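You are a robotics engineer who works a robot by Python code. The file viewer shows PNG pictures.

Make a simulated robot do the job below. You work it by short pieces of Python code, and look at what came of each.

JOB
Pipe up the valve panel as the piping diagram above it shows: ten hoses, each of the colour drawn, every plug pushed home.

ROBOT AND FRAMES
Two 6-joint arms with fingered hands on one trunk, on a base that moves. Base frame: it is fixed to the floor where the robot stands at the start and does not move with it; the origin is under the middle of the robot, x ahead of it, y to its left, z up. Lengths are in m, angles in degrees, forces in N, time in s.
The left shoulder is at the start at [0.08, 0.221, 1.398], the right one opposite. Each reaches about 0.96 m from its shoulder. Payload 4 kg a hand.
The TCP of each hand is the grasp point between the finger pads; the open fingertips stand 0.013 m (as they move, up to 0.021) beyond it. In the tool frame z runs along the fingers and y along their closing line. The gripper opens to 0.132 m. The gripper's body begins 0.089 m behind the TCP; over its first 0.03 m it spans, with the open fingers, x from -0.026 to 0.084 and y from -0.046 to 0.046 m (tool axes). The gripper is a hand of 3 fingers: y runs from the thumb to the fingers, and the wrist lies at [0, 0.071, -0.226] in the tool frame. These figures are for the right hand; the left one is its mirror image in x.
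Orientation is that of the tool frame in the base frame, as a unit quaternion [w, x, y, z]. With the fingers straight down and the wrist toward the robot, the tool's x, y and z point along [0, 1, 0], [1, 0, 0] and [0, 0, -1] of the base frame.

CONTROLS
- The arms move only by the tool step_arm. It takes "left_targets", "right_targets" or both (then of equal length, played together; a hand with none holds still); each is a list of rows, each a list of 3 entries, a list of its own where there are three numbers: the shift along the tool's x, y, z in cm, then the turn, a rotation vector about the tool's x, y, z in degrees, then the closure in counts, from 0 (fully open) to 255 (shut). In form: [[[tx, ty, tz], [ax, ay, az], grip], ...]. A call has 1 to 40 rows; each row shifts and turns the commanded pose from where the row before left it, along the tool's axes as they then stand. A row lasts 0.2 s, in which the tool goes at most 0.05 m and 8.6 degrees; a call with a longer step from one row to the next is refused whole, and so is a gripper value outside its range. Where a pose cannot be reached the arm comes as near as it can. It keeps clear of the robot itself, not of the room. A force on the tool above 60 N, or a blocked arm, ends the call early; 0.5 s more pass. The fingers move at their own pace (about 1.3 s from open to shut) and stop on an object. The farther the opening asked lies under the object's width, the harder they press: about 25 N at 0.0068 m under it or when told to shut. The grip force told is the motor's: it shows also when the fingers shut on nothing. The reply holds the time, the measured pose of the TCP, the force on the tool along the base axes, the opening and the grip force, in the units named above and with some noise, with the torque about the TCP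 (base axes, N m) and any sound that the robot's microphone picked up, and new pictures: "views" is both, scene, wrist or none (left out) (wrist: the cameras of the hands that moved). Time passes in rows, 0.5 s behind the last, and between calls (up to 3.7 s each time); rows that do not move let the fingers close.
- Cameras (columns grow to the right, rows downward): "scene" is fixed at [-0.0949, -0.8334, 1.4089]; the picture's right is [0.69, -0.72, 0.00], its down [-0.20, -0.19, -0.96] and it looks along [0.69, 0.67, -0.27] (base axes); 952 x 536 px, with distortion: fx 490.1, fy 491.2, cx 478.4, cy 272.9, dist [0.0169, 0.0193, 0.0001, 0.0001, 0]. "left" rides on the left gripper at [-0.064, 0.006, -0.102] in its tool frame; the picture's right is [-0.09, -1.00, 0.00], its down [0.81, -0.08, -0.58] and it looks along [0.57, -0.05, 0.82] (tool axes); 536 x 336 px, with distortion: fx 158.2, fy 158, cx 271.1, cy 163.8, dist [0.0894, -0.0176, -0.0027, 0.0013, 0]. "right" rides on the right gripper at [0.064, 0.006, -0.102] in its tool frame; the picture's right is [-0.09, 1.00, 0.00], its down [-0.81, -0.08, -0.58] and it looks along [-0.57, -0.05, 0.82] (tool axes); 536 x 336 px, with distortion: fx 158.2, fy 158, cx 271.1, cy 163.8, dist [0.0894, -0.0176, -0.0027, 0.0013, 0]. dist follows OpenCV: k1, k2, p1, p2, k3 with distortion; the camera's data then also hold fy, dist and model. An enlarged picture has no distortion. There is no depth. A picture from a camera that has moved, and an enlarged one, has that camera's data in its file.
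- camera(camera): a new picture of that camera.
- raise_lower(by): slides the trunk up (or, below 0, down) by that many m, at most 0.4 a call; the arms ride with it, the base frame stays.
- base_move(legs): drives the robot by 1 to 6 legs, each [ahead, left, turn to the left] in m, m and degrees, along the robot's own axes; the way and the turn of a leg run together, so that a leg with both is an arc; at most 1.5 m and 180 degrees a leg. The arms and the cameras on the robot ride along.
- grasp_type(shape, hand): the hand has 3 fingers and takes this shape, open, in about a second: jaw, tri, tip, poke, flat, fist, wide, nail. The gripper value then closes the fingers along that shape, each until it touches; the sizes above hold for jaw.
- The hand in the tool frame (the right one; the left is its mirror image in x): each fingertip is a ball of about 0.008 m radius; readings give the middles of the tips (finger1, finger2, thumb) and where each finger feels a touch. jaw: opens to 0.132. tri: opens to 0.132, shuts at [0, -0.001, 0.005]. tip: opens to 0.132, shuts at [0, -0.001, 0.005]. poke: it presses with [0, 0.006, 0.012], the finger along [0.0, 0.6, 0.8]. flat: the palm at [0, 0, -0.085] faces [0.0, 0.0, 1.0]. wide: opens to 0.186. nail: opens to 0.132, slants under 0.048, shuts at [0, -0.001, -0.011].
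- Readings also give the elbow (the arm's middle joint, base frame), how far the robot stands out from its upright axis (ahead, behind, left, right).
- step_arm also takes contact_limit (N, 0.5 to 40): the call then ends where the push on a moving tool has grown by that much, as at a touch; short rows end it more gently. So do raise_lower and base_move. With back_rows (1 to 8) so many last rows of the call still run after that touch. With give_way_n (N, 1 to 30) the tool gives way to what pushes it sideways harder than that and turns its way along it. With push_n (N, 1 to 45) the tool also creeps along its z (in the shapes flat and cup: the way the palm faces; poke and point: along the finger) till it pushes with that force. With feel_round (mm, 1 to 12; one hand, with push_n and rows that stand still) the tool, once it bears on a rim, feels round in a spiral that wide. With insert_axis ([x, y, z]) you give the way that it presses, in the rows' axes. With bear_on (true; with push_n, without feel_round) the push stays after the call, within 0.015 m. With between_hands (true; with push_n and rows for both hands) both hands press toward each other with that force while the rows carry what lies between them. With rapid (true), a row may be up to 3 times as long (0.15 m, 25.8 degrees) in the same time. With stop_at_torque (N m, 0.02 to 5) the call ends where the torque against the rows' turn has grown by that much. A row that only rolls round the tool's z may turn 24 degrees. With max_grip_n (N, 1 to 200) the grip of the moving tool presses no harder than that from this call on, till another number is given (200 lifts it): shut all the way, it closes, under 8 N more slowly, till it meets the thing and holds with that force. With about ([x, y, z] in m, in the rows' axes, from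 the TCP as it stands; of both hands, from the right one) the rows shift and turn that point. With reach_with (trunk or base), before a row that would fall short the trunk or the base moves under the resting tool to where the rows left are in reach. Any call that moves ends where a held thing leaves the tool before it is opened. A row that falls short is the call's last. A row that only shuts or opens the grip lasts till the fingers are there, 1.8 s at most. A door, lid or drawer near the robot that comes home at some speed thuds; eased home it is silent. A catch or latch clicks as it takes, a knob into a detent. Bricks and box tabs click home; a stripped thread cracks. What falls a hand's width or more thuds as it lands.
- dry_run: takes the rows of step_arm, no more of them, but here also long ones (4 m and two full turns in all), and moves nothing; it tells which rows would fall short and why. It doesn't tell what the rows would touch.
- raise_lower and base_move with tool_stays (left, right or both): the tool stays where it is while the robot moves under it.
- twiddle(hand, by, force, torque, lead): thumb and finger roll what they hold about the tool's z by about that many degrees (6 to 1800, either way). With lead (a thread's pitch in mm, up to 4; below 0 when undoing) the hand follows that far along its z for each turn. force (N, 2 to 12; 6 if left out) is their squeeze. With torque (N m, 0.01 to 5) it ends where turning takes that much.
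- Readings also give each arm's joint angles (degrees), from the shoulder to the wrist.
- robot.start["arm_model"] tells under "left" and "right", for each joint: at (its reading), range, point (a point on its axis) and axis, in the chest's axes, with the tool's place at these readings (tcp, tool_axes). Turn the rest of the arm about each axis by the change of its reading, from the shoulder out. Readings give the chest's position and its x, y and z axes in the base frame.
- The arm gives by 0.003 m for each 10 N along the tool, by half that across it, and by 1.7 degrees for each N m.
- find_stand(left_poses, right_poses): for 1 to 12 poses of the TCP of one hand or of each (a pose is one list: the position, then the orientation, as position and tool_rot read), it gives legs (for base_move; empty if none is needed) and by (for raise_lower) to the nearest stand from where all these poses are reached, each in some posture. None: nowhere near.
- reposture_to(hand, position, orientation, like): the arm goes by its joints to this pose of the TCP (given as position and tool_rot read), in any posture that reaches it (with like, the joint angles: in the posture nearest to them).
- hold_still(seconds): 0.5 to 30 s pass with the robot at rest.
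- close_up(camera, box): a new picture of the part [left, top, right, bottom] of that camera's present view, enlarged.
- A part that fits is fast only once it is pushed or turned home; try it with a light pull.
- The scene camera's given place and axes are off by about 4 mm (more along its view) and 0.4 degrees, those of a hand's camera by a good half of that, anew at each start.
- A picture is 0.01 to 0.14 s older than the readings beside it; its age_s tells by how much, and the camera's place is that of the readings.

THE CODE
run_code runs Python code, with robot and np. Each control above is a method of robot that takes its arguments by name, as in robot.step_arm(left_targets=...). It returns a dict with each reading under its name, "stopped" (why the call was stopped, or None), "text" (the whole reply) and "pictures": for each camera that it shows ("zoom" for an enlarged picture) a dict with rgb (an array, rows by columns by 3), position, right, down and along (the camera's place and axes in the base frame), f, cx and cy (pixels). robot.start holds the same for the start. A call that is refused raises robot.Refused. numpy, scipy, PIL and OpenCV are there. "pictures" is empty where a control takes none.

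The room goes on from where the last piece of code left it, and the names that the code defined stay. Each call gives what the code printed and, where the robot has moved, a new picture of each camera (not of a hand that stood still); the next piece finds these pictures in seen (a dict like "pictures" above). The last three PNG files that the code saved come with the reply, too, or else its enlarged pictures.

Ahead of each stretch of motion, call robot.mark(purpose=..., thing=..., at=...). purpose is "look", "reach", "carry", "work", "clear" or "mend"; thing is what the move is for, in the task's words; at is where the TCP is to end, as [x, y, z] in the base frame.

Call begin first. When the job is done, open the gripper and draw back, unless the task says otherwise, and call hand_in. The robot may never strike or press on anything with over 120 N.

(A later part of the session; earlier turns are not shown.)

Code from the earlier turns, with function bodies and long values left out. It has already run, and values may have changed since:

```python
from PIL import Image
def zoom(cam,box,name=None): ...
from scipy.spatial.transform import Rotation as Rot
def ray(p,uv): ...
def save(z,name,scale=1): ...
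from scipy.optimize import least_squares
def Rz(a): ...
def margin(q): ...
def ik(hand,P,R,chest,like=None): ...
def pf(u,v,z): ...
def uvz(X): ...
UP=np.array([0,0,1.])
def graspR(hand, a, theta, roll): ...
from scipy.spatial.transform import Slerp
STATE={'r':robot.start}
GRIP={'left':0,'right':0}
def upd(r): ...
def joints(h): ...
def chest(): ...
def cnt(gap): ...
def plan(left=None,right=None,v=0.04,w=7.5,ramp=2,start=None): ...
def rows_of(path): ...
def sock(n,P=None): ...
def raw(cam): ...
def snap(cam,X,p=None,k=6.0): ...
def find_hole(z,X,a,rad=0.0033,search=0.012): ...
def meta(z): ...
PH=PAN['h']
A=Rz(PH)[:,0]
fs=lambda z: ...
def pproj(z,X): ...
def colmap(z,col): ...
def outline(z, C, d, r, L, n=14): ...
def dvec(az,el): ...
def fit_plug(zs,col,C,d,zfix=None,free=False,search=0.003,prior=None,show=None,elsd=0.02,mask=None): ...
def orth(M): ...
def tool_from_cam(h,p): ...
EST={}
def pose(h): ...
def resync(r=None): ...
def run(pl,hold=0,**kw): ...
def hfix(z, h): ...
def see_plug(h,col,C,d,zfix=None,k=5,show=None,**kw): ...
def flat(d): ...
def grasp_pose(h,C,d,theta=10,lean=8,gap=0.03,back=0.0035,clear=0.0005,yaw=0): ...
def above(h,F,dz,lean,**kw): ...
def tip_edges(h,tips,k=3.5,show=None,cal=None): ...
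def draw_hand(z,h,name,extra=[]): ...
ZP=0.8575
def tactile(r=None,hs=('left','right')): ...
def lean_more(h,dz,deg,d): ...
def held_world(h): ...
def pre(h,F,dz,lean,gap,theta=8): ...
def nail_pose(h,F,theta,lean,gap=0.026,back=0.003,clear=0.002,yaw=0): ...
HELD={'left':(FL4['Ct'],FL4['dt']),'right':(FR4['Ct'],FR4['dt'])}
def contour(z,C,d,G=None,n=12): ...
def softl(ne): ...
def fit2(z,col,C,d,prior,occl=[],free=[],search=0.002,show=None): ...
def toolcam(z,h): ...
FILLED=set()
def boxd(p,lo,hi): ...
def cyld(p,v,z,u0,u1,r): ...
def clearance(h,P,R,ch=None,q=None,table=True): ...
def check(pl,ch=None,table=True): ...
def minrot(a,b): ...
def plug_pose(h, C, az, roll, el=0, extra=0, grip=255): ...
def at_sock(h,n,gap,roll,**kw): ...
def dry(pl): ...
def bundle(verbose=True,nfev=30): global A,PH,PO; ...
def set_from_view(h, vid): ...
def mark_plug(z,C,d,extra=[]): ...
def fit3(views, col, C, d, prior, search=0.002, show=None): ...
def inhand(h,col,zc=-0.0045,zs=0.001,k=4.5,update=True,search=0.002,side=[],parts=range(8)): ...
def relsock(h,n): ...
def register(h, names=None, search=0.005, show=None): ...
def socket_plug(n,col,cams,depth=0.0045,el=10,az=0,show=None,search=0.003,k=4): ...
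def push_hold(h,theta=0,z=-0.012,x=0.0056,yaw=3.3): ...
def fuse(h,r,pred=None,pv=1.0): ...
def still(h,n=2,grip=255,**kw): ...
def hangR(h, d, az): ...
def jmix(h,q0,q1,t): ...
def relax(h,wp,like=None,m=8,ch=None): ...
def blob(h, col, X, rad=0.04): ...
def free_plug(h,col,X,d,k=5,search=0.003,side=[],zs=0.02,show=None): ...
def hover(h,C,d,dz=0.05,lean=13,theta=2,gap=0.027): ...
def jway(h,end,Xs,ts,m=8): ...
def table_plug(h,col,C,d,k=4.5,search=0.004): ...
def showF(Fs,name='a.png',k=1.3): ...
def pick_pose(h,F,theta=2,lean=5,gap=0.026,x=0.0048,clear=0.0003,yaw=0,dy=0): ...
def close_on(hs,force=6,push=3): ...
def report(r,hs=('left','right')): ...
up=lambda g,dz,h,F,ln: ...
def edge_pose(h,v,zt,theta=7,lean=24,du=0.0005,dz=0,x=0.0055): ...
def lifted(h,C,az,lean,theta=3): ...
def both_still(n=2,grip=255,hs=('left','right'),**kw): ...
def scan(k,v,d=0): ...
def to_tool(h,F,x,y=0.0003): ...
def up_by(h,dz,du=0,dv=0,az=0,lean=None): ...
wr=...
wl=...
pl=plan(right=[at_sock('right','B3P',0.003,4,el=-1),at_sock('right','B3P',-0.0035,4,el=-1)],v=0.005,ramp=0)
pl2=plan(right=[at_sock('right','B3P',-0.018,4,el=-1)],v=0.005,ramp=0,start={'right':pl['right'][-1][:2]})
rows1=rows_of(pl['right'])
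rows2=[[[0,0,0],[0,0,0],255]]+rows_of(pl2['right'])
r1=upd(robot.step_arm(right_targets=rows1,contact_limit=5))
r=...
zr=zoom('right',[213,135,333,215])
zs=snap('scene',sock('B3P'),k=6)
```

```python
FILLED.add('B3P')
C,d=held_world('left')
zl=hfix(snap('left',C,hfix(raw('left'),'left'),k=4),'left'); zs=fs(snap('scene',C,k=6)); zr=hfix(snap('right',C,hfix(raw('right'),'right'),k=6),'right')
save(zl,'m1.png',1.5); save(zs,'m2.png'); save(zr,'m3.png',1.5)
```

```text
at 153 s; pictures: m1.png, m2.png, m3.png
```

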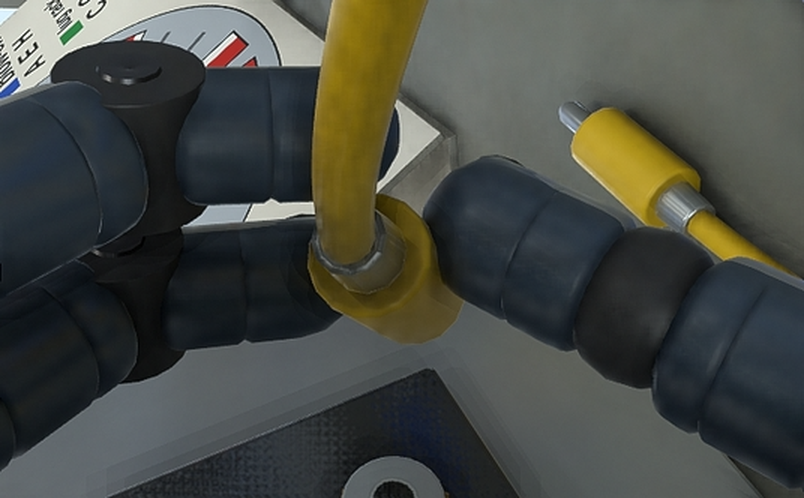

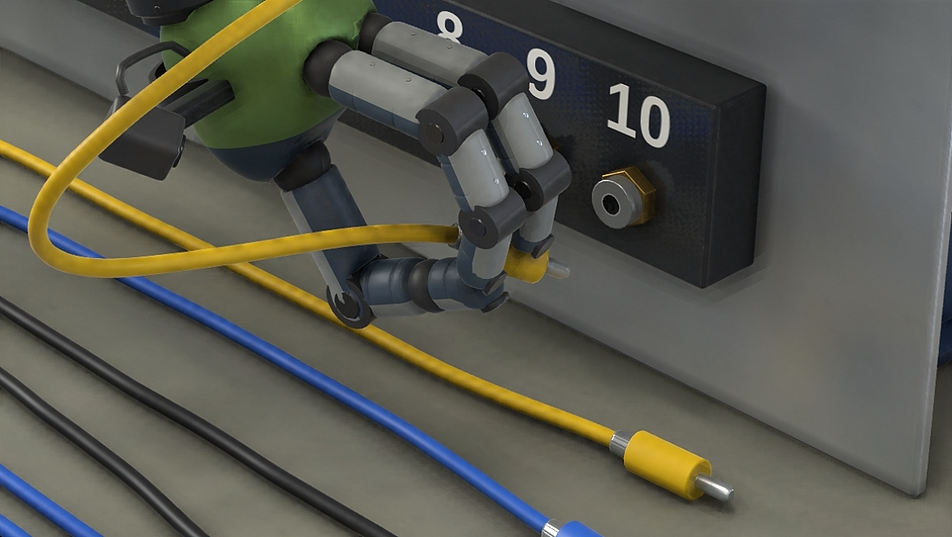

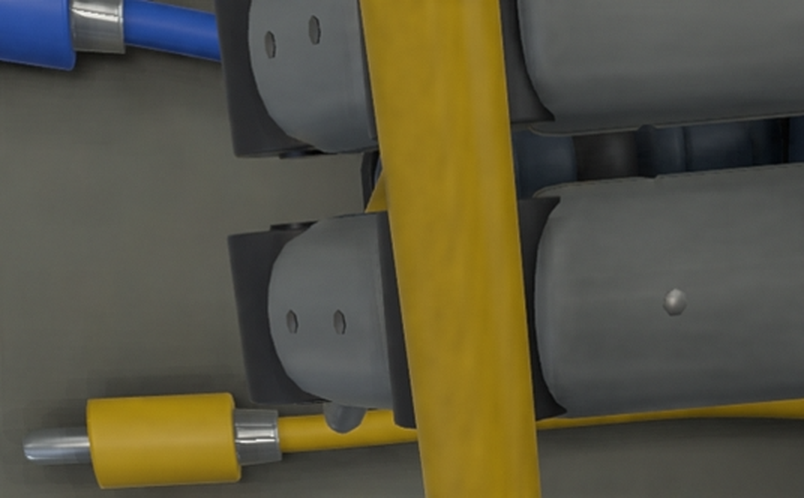

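```python
P,R=pose('left')
# hand-picked points: ferrule rear centre and pin tip
def fit_pts(obs,C,d,prior=None):
    b1=np.cross(d,UP); b1/=np.linalg.norm(b1); b2=np.cross(b1,d); D=lambda x:(d+x[3]*b1+x[4]*b2)/np.linalg.norm(d+x[3]*b1+x[4]*b2)
    def res(x):
        o=[(pproj(z,x[:3]+D(x)*s)[0]-np.array(uv))*((C-z['position'])@z['along'])/z['f']/sg for z,s,uv,sg in obs]
        return np.r_[np.concatenate(o),prior(x[:3],D(x)) if prior else []]
    s=least_squares(res,np.r_[C,0,0],x_scale=np.r_[[0.001]*3,0.02,0.02]); print(s.fun.round(1)); return s.x[:3],D(s.x)
d0=R@np.array([0.72,-0.35,0.6]); d0/=np.linalg.norm(d0)
C1,d1=fit_pts([(zl,-0.021,(347/1.5,243/1.5),0.0004),(zl,-0.013,(371/1.5,256/1.5),0.0004),(zl,0.013,(415/1.5,296/1.5),0.001),(zs,0.0264,(571,272),0.001),(zs,-0.021,(457,237),0.001)],P+R@[0.006,0,-0.012],d0)
print(R.T@(C1-P),R.T@d1,Rz(PH).T@d1)
F=fit3([(zl,[],range(7),1),(zs,[],[7,2],0.4)],'Y',C1,d1,lambda C_,d_:np.r_[(C_-C1)/0.001,(d_-d1)/0.04],search=0.001); print(R.T@(F['C']-P),R.T@F['d'],Rz(PH).T@F['d']); showF([F],'m1.png')
```

```text
[ 0.8 -0.5 -0.8  0.4  0.   0.1 -0.2  0.4  0.3 -0.7]
[ 0.0098 -0.0002 -0.0104] [ 0.7189 -0.2756  0.6382] [ 0.8253 -0.363  -0.4326]
[ 0.0086 -0.     -0.0112] [ 0.7094 -0.2574  0.6562] [ 0.8172 -0.3883 -0.426 ]
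at 153 s; pictures: m1.png
```

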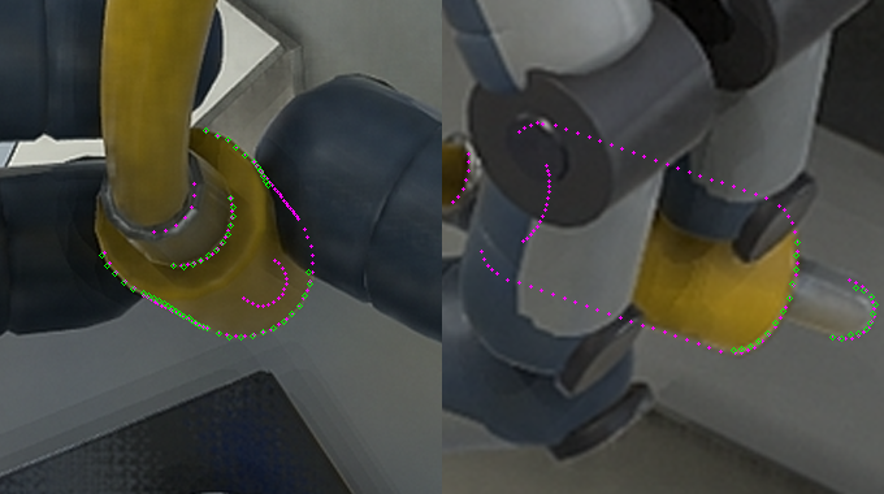

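```python
HELD['left']=(R.T@(F['C']-P),R.T@F['d'])
for ro in(10,20,30,40,50,60,70):
    for gap in(0.008,-0.0134):
        P_,R_,g=at_sock('left','10',gap,ro); q=ik('left',P_,R_,chest(),joints('left'))
        print(ro,gap,'turn %.0f'%np.degrees(Rot.from_matrix(R.T@R_).magnitude()),None if q is None else (q.round(0),round(margin(q))),clearance('left',P_,R_,q=q)[:3])
```

```text
10 0.008 turn 62 (array([-49.,  24.,   0.,  43., -58., -71., -16.]), 41) [(27.7, 's10', 'ftip'), (29.0, 's9', 'tk'), (32.5, 's8', 'tk')]
10 -0.0134 turn 62 (array([-47.,  28.,   0.,  36., -59., -68., -14.]), 34) [(6.8, 's10', 'ftip'), (8.3, 's9', 'tdj'), (14.7, 's8', 'tk')]
20 0.008 turn 54 (array([-46.,  19.,   0.,  51., -53., -64., -15.]), 49) [(27.7, 's10', 'ftip'), (28.9, 's9', 'tk'), (32.2, 's8', 'tk')]
20 -0.0134 turn 54 (array([-45.,  23.,   0.,  45., -53., -62., -14.]), 43) [(6.8, 's10', 'ftip'), (8.3, 's9', 'tk'), (14.2, 's8', 'tk')]
30 0.008 turn 47 (array([-44.,  16.,   0.,  55., -48., -57., -13.]), 53) [(27.7, 's10', 'ftip'), (29.8, 's9', 'tk'), (34.3, 's8', 'tk')]
30 -0.0134 turn 47 (array([-42.,  19.,   0.,  50., -48., -55., -13.]), 48) [(6.8, 's10', 'ftip'), (10.0, 's9', 'tk'), (17.6, 's8', 'tk')]
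40 0.008 turn 41 (array([-42.,  13.,   0.,  57., -43., -49., -10.]), 55) [(27.7, 's10', 'ftip'), (31.9, 's9', 'tk'), (38.9, 's8', 'tk')]
40 -0.0134 turn 41 (array([-40.,  16.,   0.,  53., -43., -46., -11.]), 51) [(6.8, 's10', 'ftip'), (13.7, 's9', 'tk'), (19.5, 'lowblock', 'ftip')]
50 0.008 turn 37 (array([-39.,  11.,   0.,  57., -38., -39.,  -8.]), 55) [(27.7, 's10', 'ftip'), (35.2, 's9', 'tdj'), (38.2, 'table', 'tk')]
50 -0.0134 turn 37 (array([-37.,  15.,   0.,  53., -38., -37.,  -9.]), 51) [(6.8, 's10', 'ftip'), (18.6, 's9', 'tdj'), (19.5, 'lowblock', 'ftip')]
60 0.008 turn 35 (array([-37.,  11.,   0.,  55., -34., -29.,  -6.]), 53) [(27.7, 's10', 'ftip'), (29.9, 'table', 'tk'), (38.6, 's9', 'tdj')]
60 -0.0134 turn 35 (array([-35.,  14.,   0.,  50., -33., -27.,  -7.]), 48) [(6.8, 's10', 'ftip'), (19.5, 'lowblock', 'ftip'), (23.9, 's9', 'tdj')]
70 0.008 turn 36 (array([-35.,  11.,   0.,  51., -28., -17.,  -5.]), 49) [(23.0, 'table', 'tk'), (27.7, 's10', 'ftip'), (40.9, 'lowblock', 'ftip')]
70 -0.0134 turn 36 (array([-33.,  15.,   0.,  45., -27., -15.,  -7.]), 43) [(6.8, 's10', 'ftip'), (19.5, 'lowblock', 'ftip'), (23.0, 'table', 'tk')]
at 153 s; pictures: none, as the robot has not moved
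```

```python
RAW={c:raw(c) for c in('left','right','scene')}
def fixc(z,c): return fs(z) if c=='scene' else hfix(z,c)
def shot(c,X,k=6): return fixc(snap(c,X,fixc(RAW[c],c),k=k),c)     # one call only
def anchor(z,n,search=0.004):
    uv,sc=find_hole(z,sock(n),A,search=search)
    if uv is None or sc<0.8: print('no hole',n,sc); return z,None
    o,v=ray(z,uv); X=sock(n); e=(X-o)-v*((X-o)@v)/(v@v); q=dict(z); q['position']=z['position']+e; return q,e
def occ(z,hs=('left','right'),C=None,r=0.0085):
    oc=[]
    for h in hs:
        P,R=pose(h)
        for T in np.array(STATE['r'][h+'_fingertips']):
            T=P+R@T; dz=(T-z['position'])@z['along']
            if 0.03<dz<(C-z['position'])@z['along']+0.012: oc.append((pproj(z,T)[0],r*z['f']/dz))
    return oc
def look_sock(h,n,col,side=[],zs=0.0012,k=4.2,search=0.002,ds=0.15):
    C,d=held_world(h); M=(C+sock(n))/2; pics=[shot(h,M,k)]+[shot(c,M) for c in side]
    z,e=anchor(pics[0],n)
    if e is not None: EST[h]=(EST[h][0]+e,EST[h][1]); print(h,'anchor',(e*1000).round(1))
    P,R=pose(h); C,d=held_world(h); Ct=HELD[h][0]; views=[(z,occ(z,[h],C),range(8),1)]
    for c,z2 in zip(side,pics[1:]):
        z2,e2=anchor(z2,n); views.append((z2,occ(z2,[h],C,0.011),range(8),1 if e2 is not None else 0.3))
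    F=fit3(views,col,C,d,lambda C_,d_:np.r_[(R.T@(C_-P)-Ct)/[0.004,0.004,zs],(d_-d)/ds],search=search); c=R.T@(F['C']-P); dd=R.T@F['d']; HELD[h]=(c,dd)
    print(h,'in hand C',(c*1000).round(1),'tilt %.1f yaw %.1f'%(np.degrees(np.arcsin(dd[2])),np.degrees(np.arcsin(dd[1]))),'rms %.2f'%F['rms'],F['n']); F['e']=relsock(h,n); F['pics']=pics
    return F
P,R=pose('right'); back=-A*0.003
wr=[(P+back+[0,0,0.002],R,cnt(0.016)),(P+back+[0,0,0.003],R,cnt(0.025)),(P-A*0.02+[0,0,0.035],R,cnt(0.028)),(pf(0.10,-0.25,1.12),graspR('right',A,15,35),cnt(0.028))]
plr=plan(right=wr[2:],v=0.02,start={'right':wr[1][:2]})['right']
plr=[pose('right')+(255,),wr[0],wr[1],wr[1],wr[1]]+[(a,b,cnt(0.026)) for a,b,c in plr[1:]]
pll=plan(left=[at_sock('left','10',0.02,57),at_sock('left','10',0.007,55)],v=0.012,w=4)['left']
n=max(len(plr),len(pll)); plr+=[plr[-1]]*(n-len(plr)); pll+=[pll[-1]]*(n-len(pll))
pl={'left':pll,'right':plr}; check(pl)
if dry(pl):
    robot.mark(purpose='carry',thing='yellow plug to socket 10',at=pll[-1][0].round(3).tolist())
    r=run(pl,max_grip_n=6); tactile()
    F=look_sock('left','10','Y',side=['scene'],search=0.003); showF([F],'m1.png'); save(F['pics'][0],'m2.png',1.5); save(F['pics'][1],'m3.png')
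```

```text
left rows 13 min margin 52 at 0 jump 10 end q [-38.  11.   0.  56. -36. -34.  -7.] clear [(26.7, 's10', 'ftip', 12), (31.5, 'table', 'tk', 0), (36.0, 's9', 'tdj', 12), (39.9, 'lowblock', 'ftip', 12)]
right rows 13 min margin 5 at 9 jump 7 end q [   4.    1.    0.  117.   -5. -107.  -87.] clear [(-1.8, 'pB3P', 'rtip', 2), (2.4, 'sB3P', 'ftip', 0), (2.6, 'sAIR', 'tk', 0), (4.0, 'sB3V', 'fdj', 0)]
hands apart 0.056
t 161.6 stopped None chest z 1.5836 []
  left uvz [ 0.0325 -0.2111  0.9252] F [0.7, 0.0, 0.1] M [-0.01, -0.03, -0.01] gap 0.0065 gf 6.1 q [-39, 10, 0, 57, -36, -34, -7]
  right uvz [ 0.0949 -0.2496  1.1221] F [0.4, -0.8, 0.1] M [-0.01, 0.02, 0.02] gap 0.0254 gf 0.2 q [4, 1, 0, 118, -5, -107, -87]
  err left [-0.6 -2.2 -0.7] mm 0.41 deg
  err right [ 5.1 -0.1  2.1] mm 0.42 deg
  left gf 6.1 gap 0.0065 touch [None, [0.0085, 0.007, -0.0105], [0.0026, -0.0056, -0.0131]]
  right gf 0.2 gap 0.0254 touch None
no hole 10 0.3628245
left in hand C [  9.2  -0.7 -10.8] tilt 41.9 yaw -12.8 rms 0.80 [54, 19]
left 10 tip u,v,z mm [ 6.5 -2.9 -0.4] az -2.0 el 1.3
at 163 s; pictures: scene, right, left, m1.png, m2.png, m3.png
```

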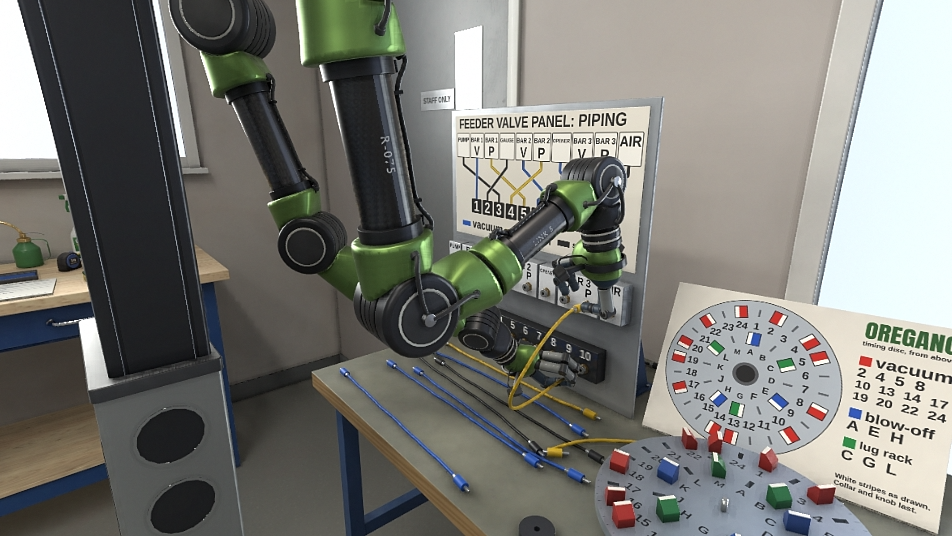

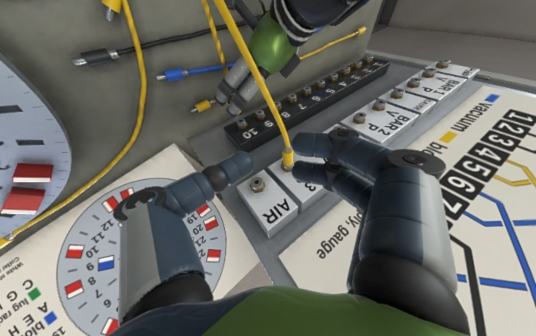

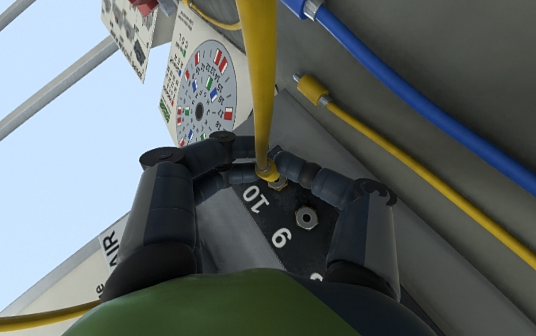

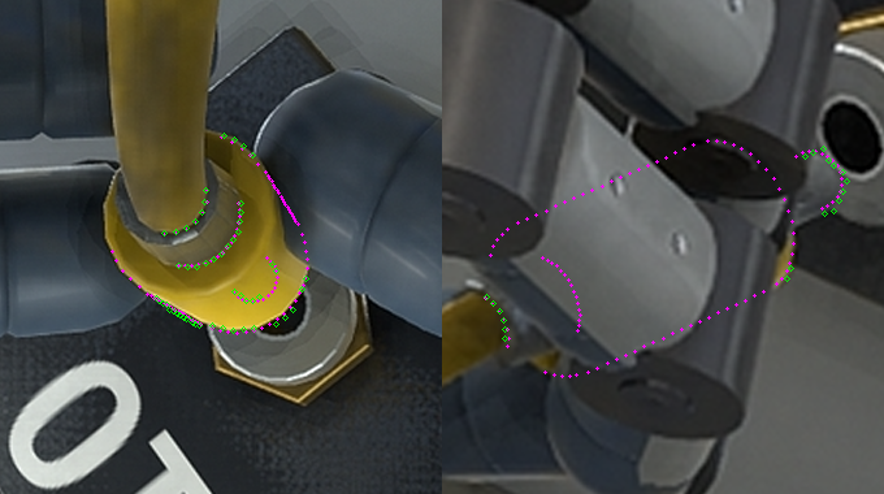

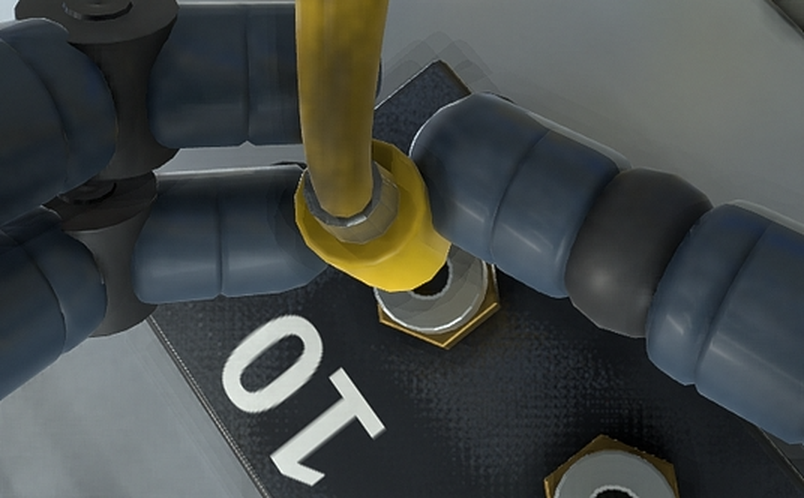

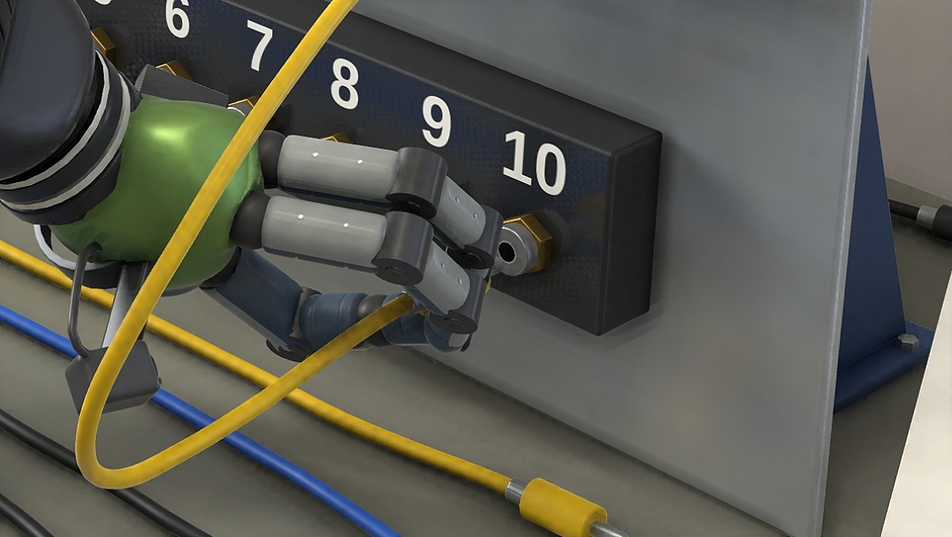

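```python
register('left',['9','8'])
F=look_sock('left','10','Y',side=['scene','right'],search=0.0015); showF([F],'m1.png')
z=F['pics'][0]; C,d=held_world('left'); Image.fromarray(mark_plug(z,C,d,[sock('10'),sock('9')])).save('m2.png')
```

```text
left registered ['9'] shift [0.  0.5 0.1] 0.00 deg max res 0.1
no hole 10 0.36165816
left in hand C [  9.   -0.3 -11.2] tilt 43.3 yaw -15.8 rms 0.54 [57, 16, 21]
left 10 tip u,v,z mm [ 7.  -2.3 -1.6] az -1.6 el -2.4
at 165 s; pictures: m1.png, m2.png
```

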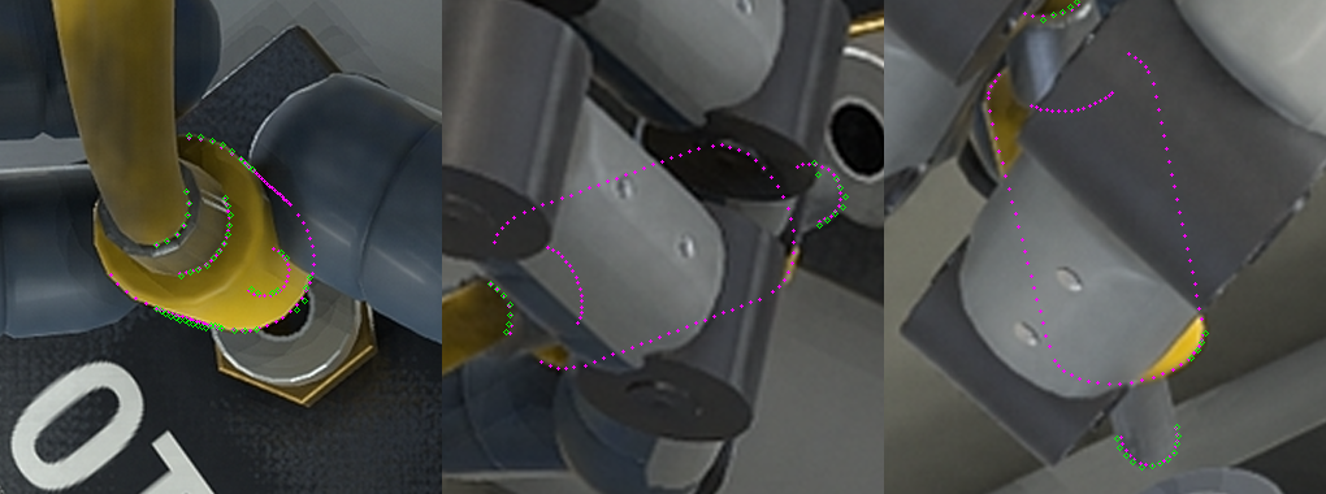

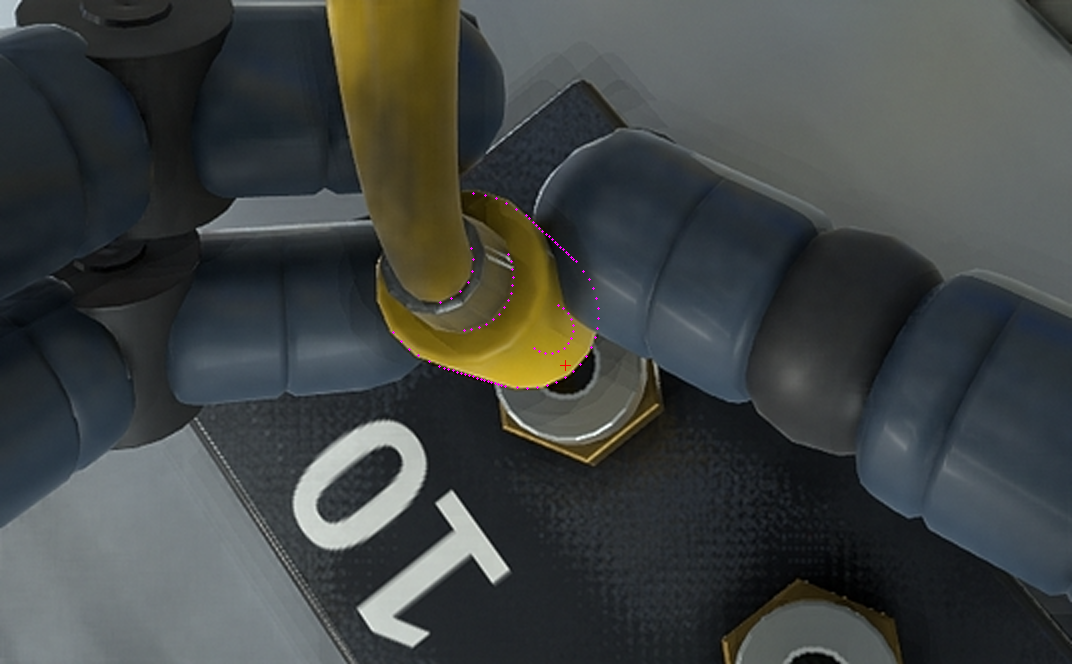

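```python
def push_in(h,n,roll,el=0,force=18,over=0.0046,pre=True,lim=5):
    pl=plan(**{h:[at_sock(h,n,0.003,roll,el=el),at_sock(h,n,-0.0035,roll,el=el)]},v=0.005,ramp=0)
    pl2=plan(**{h:[at_sock(h,n,-0.0134-over,roll,el=el)]},v=0.005,ramp=0,start={h:pl[h][-1][:2]})
    rows1=rows_of(pl[h]); rows2=[[[0,0,0],[0,0,0],255]]+rows_of(pl2[h])
    r=upd(robot.step_arm(**{h+'_targets':rows1},contact_limit=lim))
    print(r['clock'],r['stopped'],r[h+'_contact_force'],r[h+'_finger_gap'])
    if not r['stopped'] and np.linalg.norm(r[h+'_contact_force'])<lim: r=upd(robot.step_arm(**{h+'_targets':rows2},max_grip_n=force,contact_limit=30))
    ok='snap' in r['text'] or 'click' in r['text']
    z=shot(h,sock(n)-A*0.015,4.2); fuse(h,r); report(r,[h]); tactile(hs=[h]); relsock(h,n)
    if ok: FILLED.add(n)
    return ok,z
robot.mark(purpose='work',thing='yellow plug into socket 10',at=at_sock('left','10',-0.0134,55)[0].round(3).tolist())
ok,z=push_in('left','10',55,el=-1); save(z,'m1.png',1.5); save(shot('scene',sock('10')),'m2.png')
```

```text
166.0 None [-1.7, -0.5, 0.9] 0.0075
t 167.7 stopped None chest z 1.5832 []
  left uvz [ 0.0141 -0.2089  0.9255] F [-14.4, 1.2, -0.5] M [0.0, -0.22, 0.08] gap 0.005 gf 18.1 q [-38, 14, 0, 52, -41, -32, -2]
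  left gf 18.1 gap 0.005 touch [[-0.0075, 0.0051, -0.0185], [0.0095, 0.0104, -0.0115], [0.002, -0.0022, -0.0147]]
left 10 tip u,v,z mm [-11.    0.2  -0.9] az 0.1 el -1.0
at 168 s; pictures: scene, left, m1.png, m2.png
```

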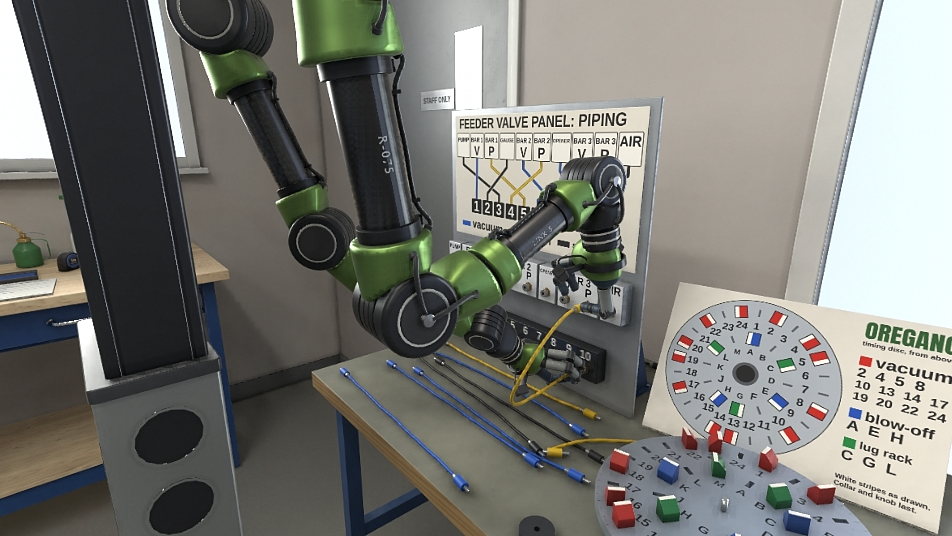

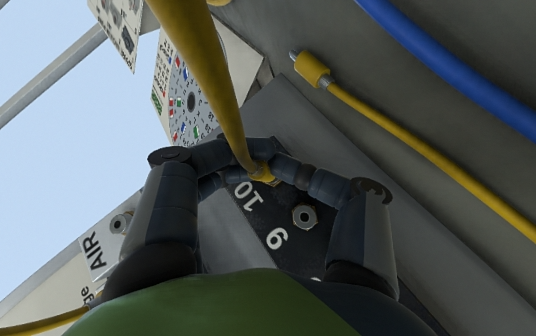

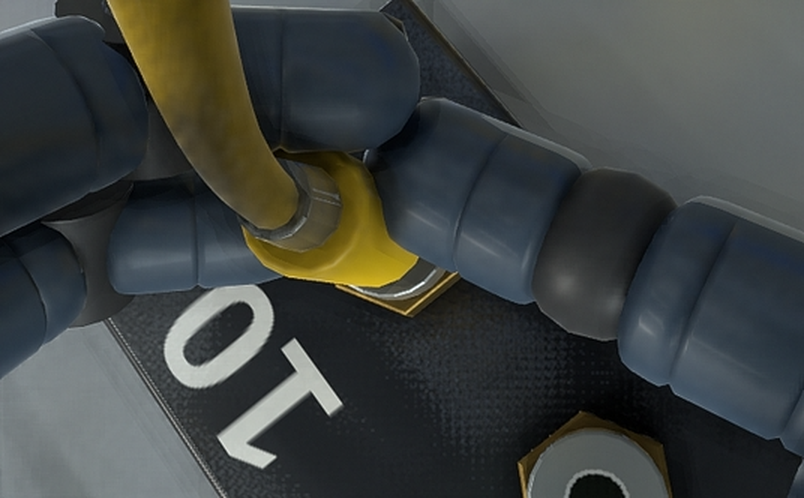

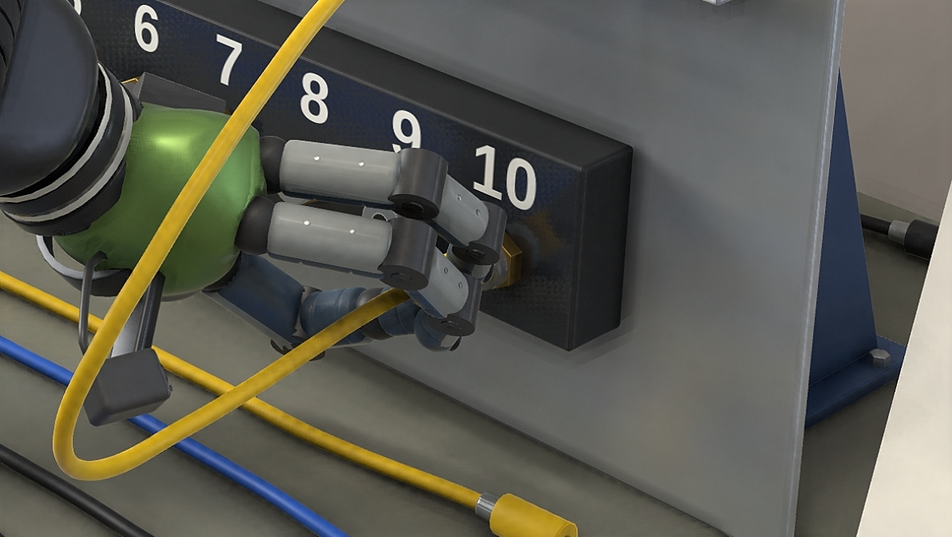

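```python
zr=shot('right',sock('10')-A*0.01); zl=shot('left',sock('10')-A*0.015,4.2)
def sock_fit(n,col,views,depth=0.009,az=0,el=0,search=0.002):
    X=sock(n); d=dvec(PH+np.radians(az),np.radians(el)); C=X+d*(depth-0.0264)
    def prior(C_,d_):
        t=(X-C_)@A/(d_@A); e=uvz(C_+d_*t)-uvz(X); return np.r_[e[1:]/0.0006,(d_-d)/0.2,((C_-C)@A)/0.01]
    F=fit3([(z,occ(z,C=C),range(7),1) for z in views],col,C,d,prior,search=search); dd=Rz(PH).T@F['d']; F['depth']=(F['C']+F['d']*0.0264-X)@A
    F['az']=np.degrees(np.arctan2(dd[1],dd[0])); F['el']=np.degrees(np.arcsin(dd[2]))
    print(n,'depth %.1f mm az %.1f el %.1f'%(F['depth']*1000,F['az'],F['el']),F['n'],'rms %.2f'%F['rms']); return F
F=sock_fit('10','Y',[zl,zr],az=-2,el=-4); showF([F],'m1.png'); save(zr,'m2.png',2); save(zl,'m3.png',1.5)
```

```text
10 depth 7.9 mm az -1.2 el -4.4 [25, 6] rms 0.67
at 168 s; pictures: m1.png, m2.png, m3.png
```

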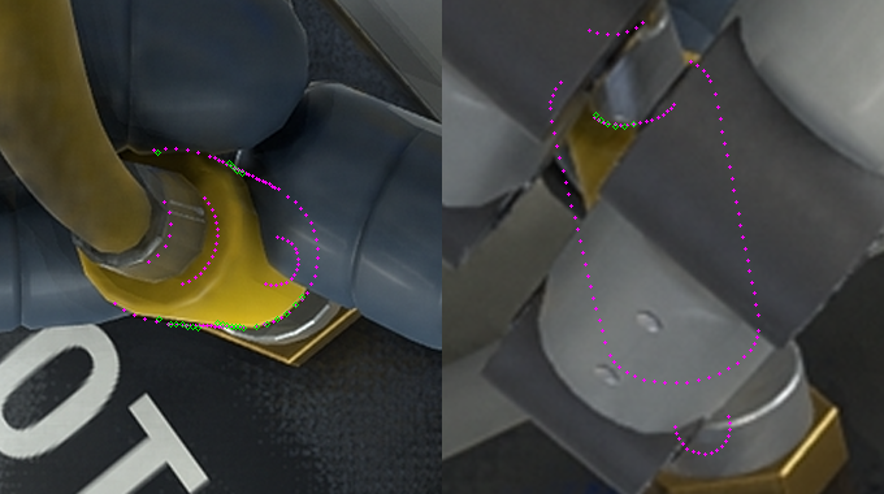

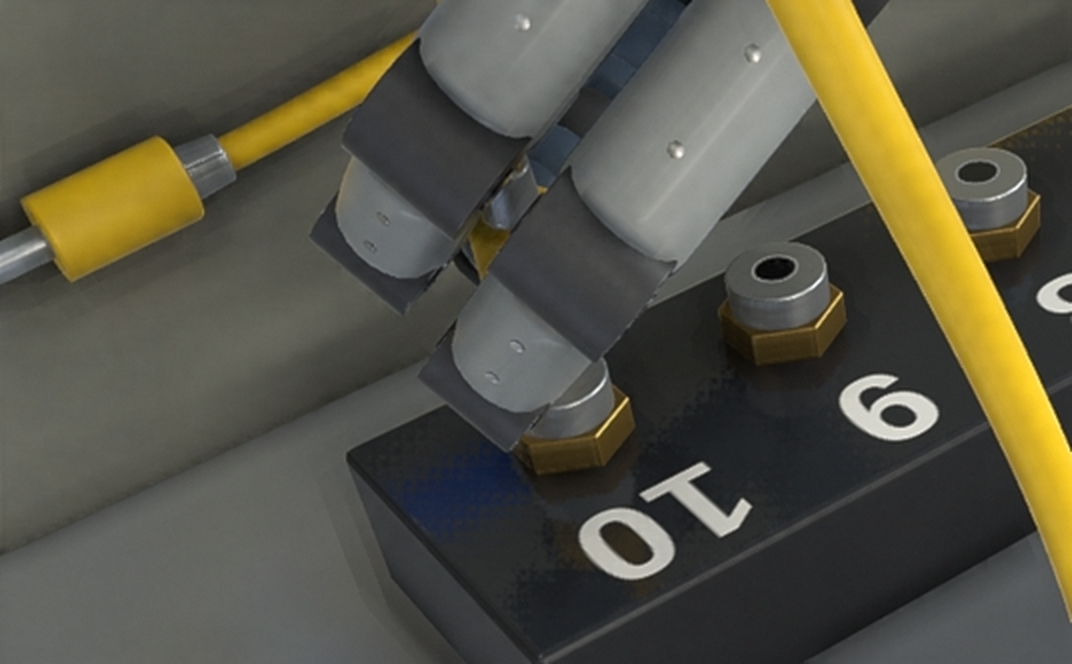

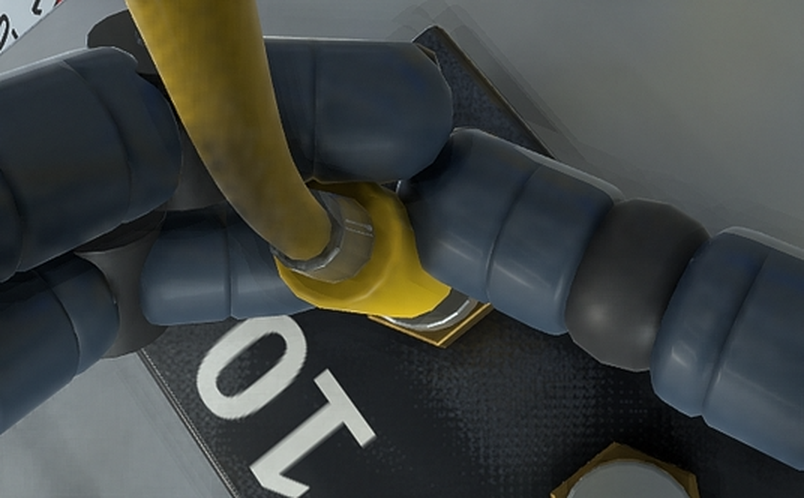

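```python
X=sock('10')
def pr(C_,d_):
    t=(X-C_)@A/(d_@A); e=uvz(C_+d_*t)-uvz(X); return e[1:]/0.0005
C1,d1=fit_pts([(zl,-0.021,(310/1.5,236/1.5),0.0004),(zl,-0.013,(342/1.5,246/1.5),0.0004),(zr,-0.013,(513/2,208/2),0.0008)],F['C'],F['d'],pr)
dd=Rz(PH).T@d1; print('depth',(C1+d1*0.0264-X)@A,np.degrees(np.arctan2(dd[1],dd[0])),np.degrees(np.arcsin(dd[2])))
F=sock_fit('10','Y',[zl,zr],depth=(C1+d1*0.0264-X)@A,az=np.degrees(np.arctan2(dd[1],dd[0])),el=np.degrees(np.arcsin(dd[2])),search=0.001); showF([F],'m1.png')
P,R=pose('left'); print(R.T@(F['C']-P),R.T@F['d'],STATE['r']['left_fingertips'])
```

```text
[ 0.4  0.6 -0.4 -0.1 -1.5  0.1  0.3  0. ]
depth 0.0071781647212626485 0.7943335472033549 -5.737724226362349
10 depth 7.0 mm az 0.9 el -5.8 [40, 6] rms 1.09
[ 0.0076  0.0032 -0.0141] [ 0.626  -0.341   0.7013] [[-0.0117, 0.0041, -0.0141], [0.0118, 0.0141, -0.011], [-0.0005, -0.0082, -0.015]]
at 168 s; pictures: m1.png
```

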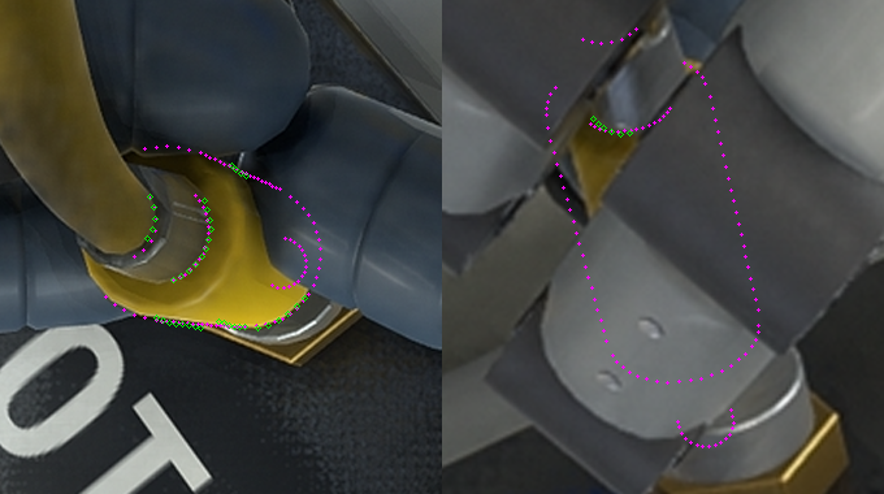

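```python
def shift_rows(h,D,n,grip=255):
    R=pose(h)[1]; return [[(R.T@np.array(D)*100/n).round(4).tolist(),[0,0,0],grip]]*n
r=upd(robot.step_arm(left_targets=shift_rows('left',A*0.008+[0,0,-0.0015],2),max_grip_n=20,contact_limit=16))
zl=shot('left',sock('10')-A*0.015,4.2); fuse('left',r); report(r,['left']); tactile(hs=['left']); print(r['left_fingertips']); save(zl,'m1.png',1.5); save(shot('right',sock('10')-A*0.01),'m2.png',1.5)
```

```text
t 168.7 stopped None chest z 1.5836 ['heard: snap']
  left uvz [ 0.0063 -0.2091  0.9242] F [-16.2, 0.2, 0.8] M [-0.05, -0.27, 0.11] gap 0.0053 gf 20.2 q [-37, 15, 0, 49, -42, -31, -1]
  left gf 20.2 gap 0.0053 touch [[-0.0073, 0.0037, -0.0181], [0.0103, 0.0102, -0.0115], [0.0018, -0.0018, -0.0151]]
[[-0.0117, 0.0025, -0.0152], [0.0119, 0.0148, -0.0111], [0.0001, -0.007, -0.0163]]
at 169 s; pictures: scene, left, m1.png, m2.png
```

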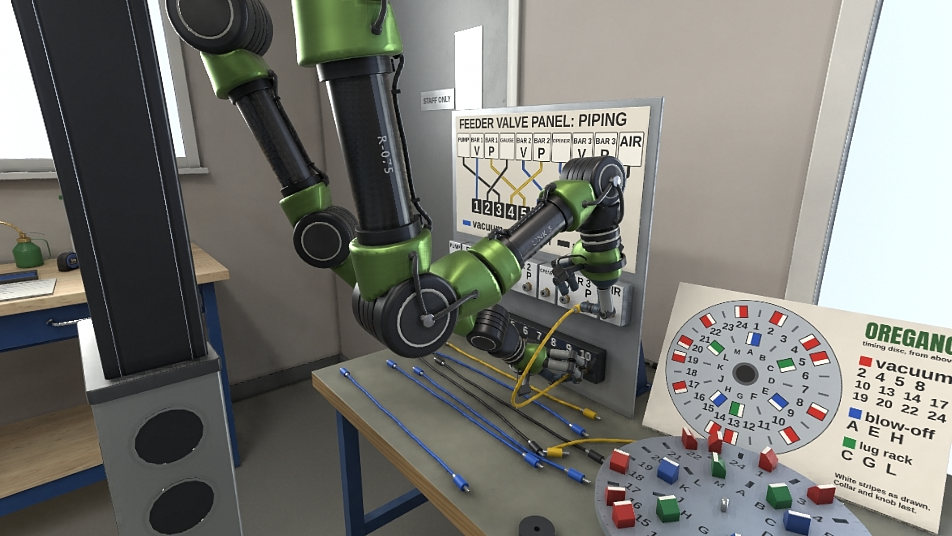

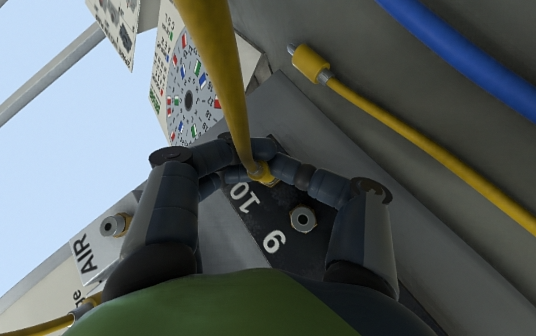

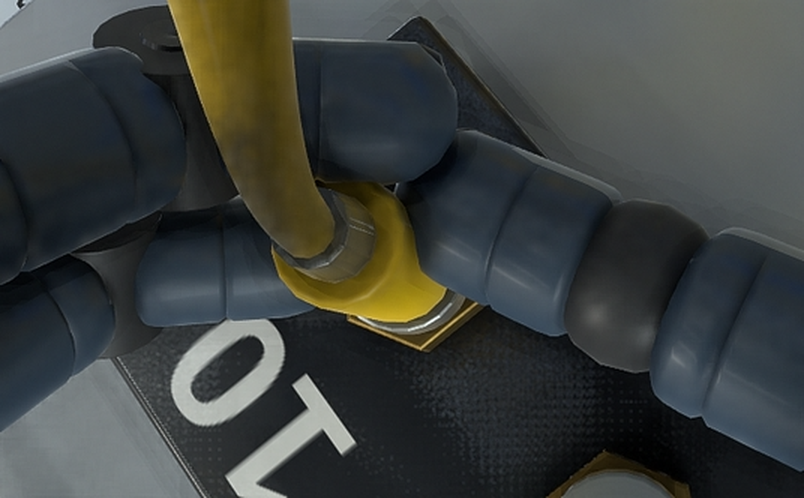

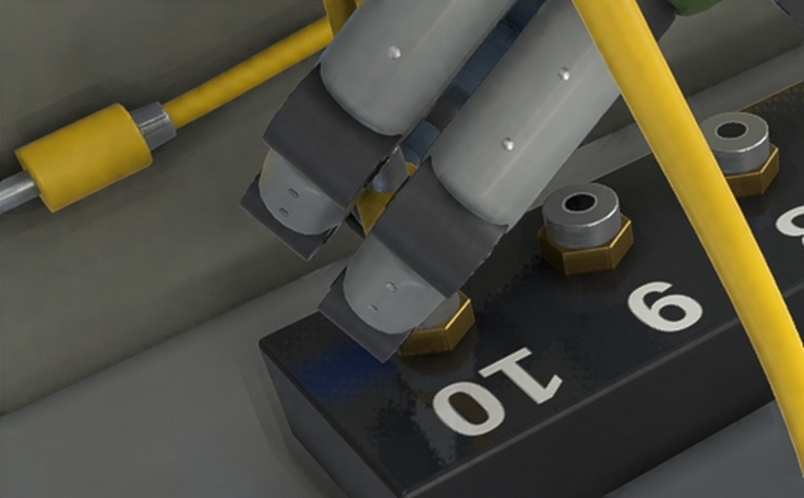

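```python
FILLED.add('10')
def seq(h,wps,start=None,**kw):
    return plan(**{h:wps},start={h:start} if start else None,**kw)[h]
def pad(pl):
    n=max(len(p) for p in pl.values()); return {h:p+[p[-1]]*(n-len(p)) for h,p in pl.items()}
def let_go(h,then,gap=0.028,out=0.03,back=None,wait=2,**kw):
    # ease the push, open, leave square to the plug, then flow on through 'then'
    P,R=pose(h); F=np.array(STATE['r'][h+'_contact_force']); b=max(0,-F@A)*0.00042 if back is None else back
    n=R[:,2]-(R[:,2]@A)*A; n/=np.linalg.norm(n); g=cnt(gap); P1=P-A*b
    head=[(P,R,GRIP[h]),(P1,R,255)]+[(P1-A*0.002,R,g)]*wait
    g0=GRIP[h]; GRIP[h]=g; tail=seq(h,[(P1-A*0.008-n*out,R,g)]+then,start=head[-1][:2],**kw); GRIP[h]=g0
    return head+tail[1:]
hv=hover('left',pf(0.11,0.225,ZP),dvec(PH+np.pi/2,0),dz=0.085,lean=20)
mid=(pf(0.11,-0.02,1.0),Slerp([0,1],Rot.from_matrix([pose('left')[1],hv[1]]))(0.4).as_matrix(),cnt(0.03))
pl={'left':let_go('left',[mid,hv],gap=0.036,out=0.035,wait=3,v=0.035)}; check(pl)
if dry(pl):
    robot.mark(purpose='clear',thing='yellow plug in socket 10',at=hv[0].round(3).tolist())
    r=run(pl,max_grip_n=6)
    save(raw('right'),'m1.png',2); save(raw('left'),'m2.png',2); save(snap('scene',pf(0.1,-0.15,0.93),k=2.6),'m3.png',1.3)
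```

```text
left rows 21 min margin 5 at 20 jump 10 end q [   9.    4.    0.   86.   -5. -110.   -9.] clear [(-5.1, 'p10', 'rtip', 5), (1.8, 's10', 'ftip', 0), (14.6, 'lowblock', 'ftip', 0), (16.9, 's9', 'ttip', 6)]
hands apart 0.116
t 173.4 stopped None chest z 1.5839 []
  left uvz [0.1025 0.2204 0.9415] F [0.3, -0.1, -0.2] M [0.02, 0.04, -0.01] gap 0.0273 gf 0.1 q [9, 4, 0, 86, -4, -110, -9]
  err left [ 7.4 -1.4 -1. ] mm 0.64 deg
at 173 s; pictures: scene, left, m1.png, m2.png, m3.png
```

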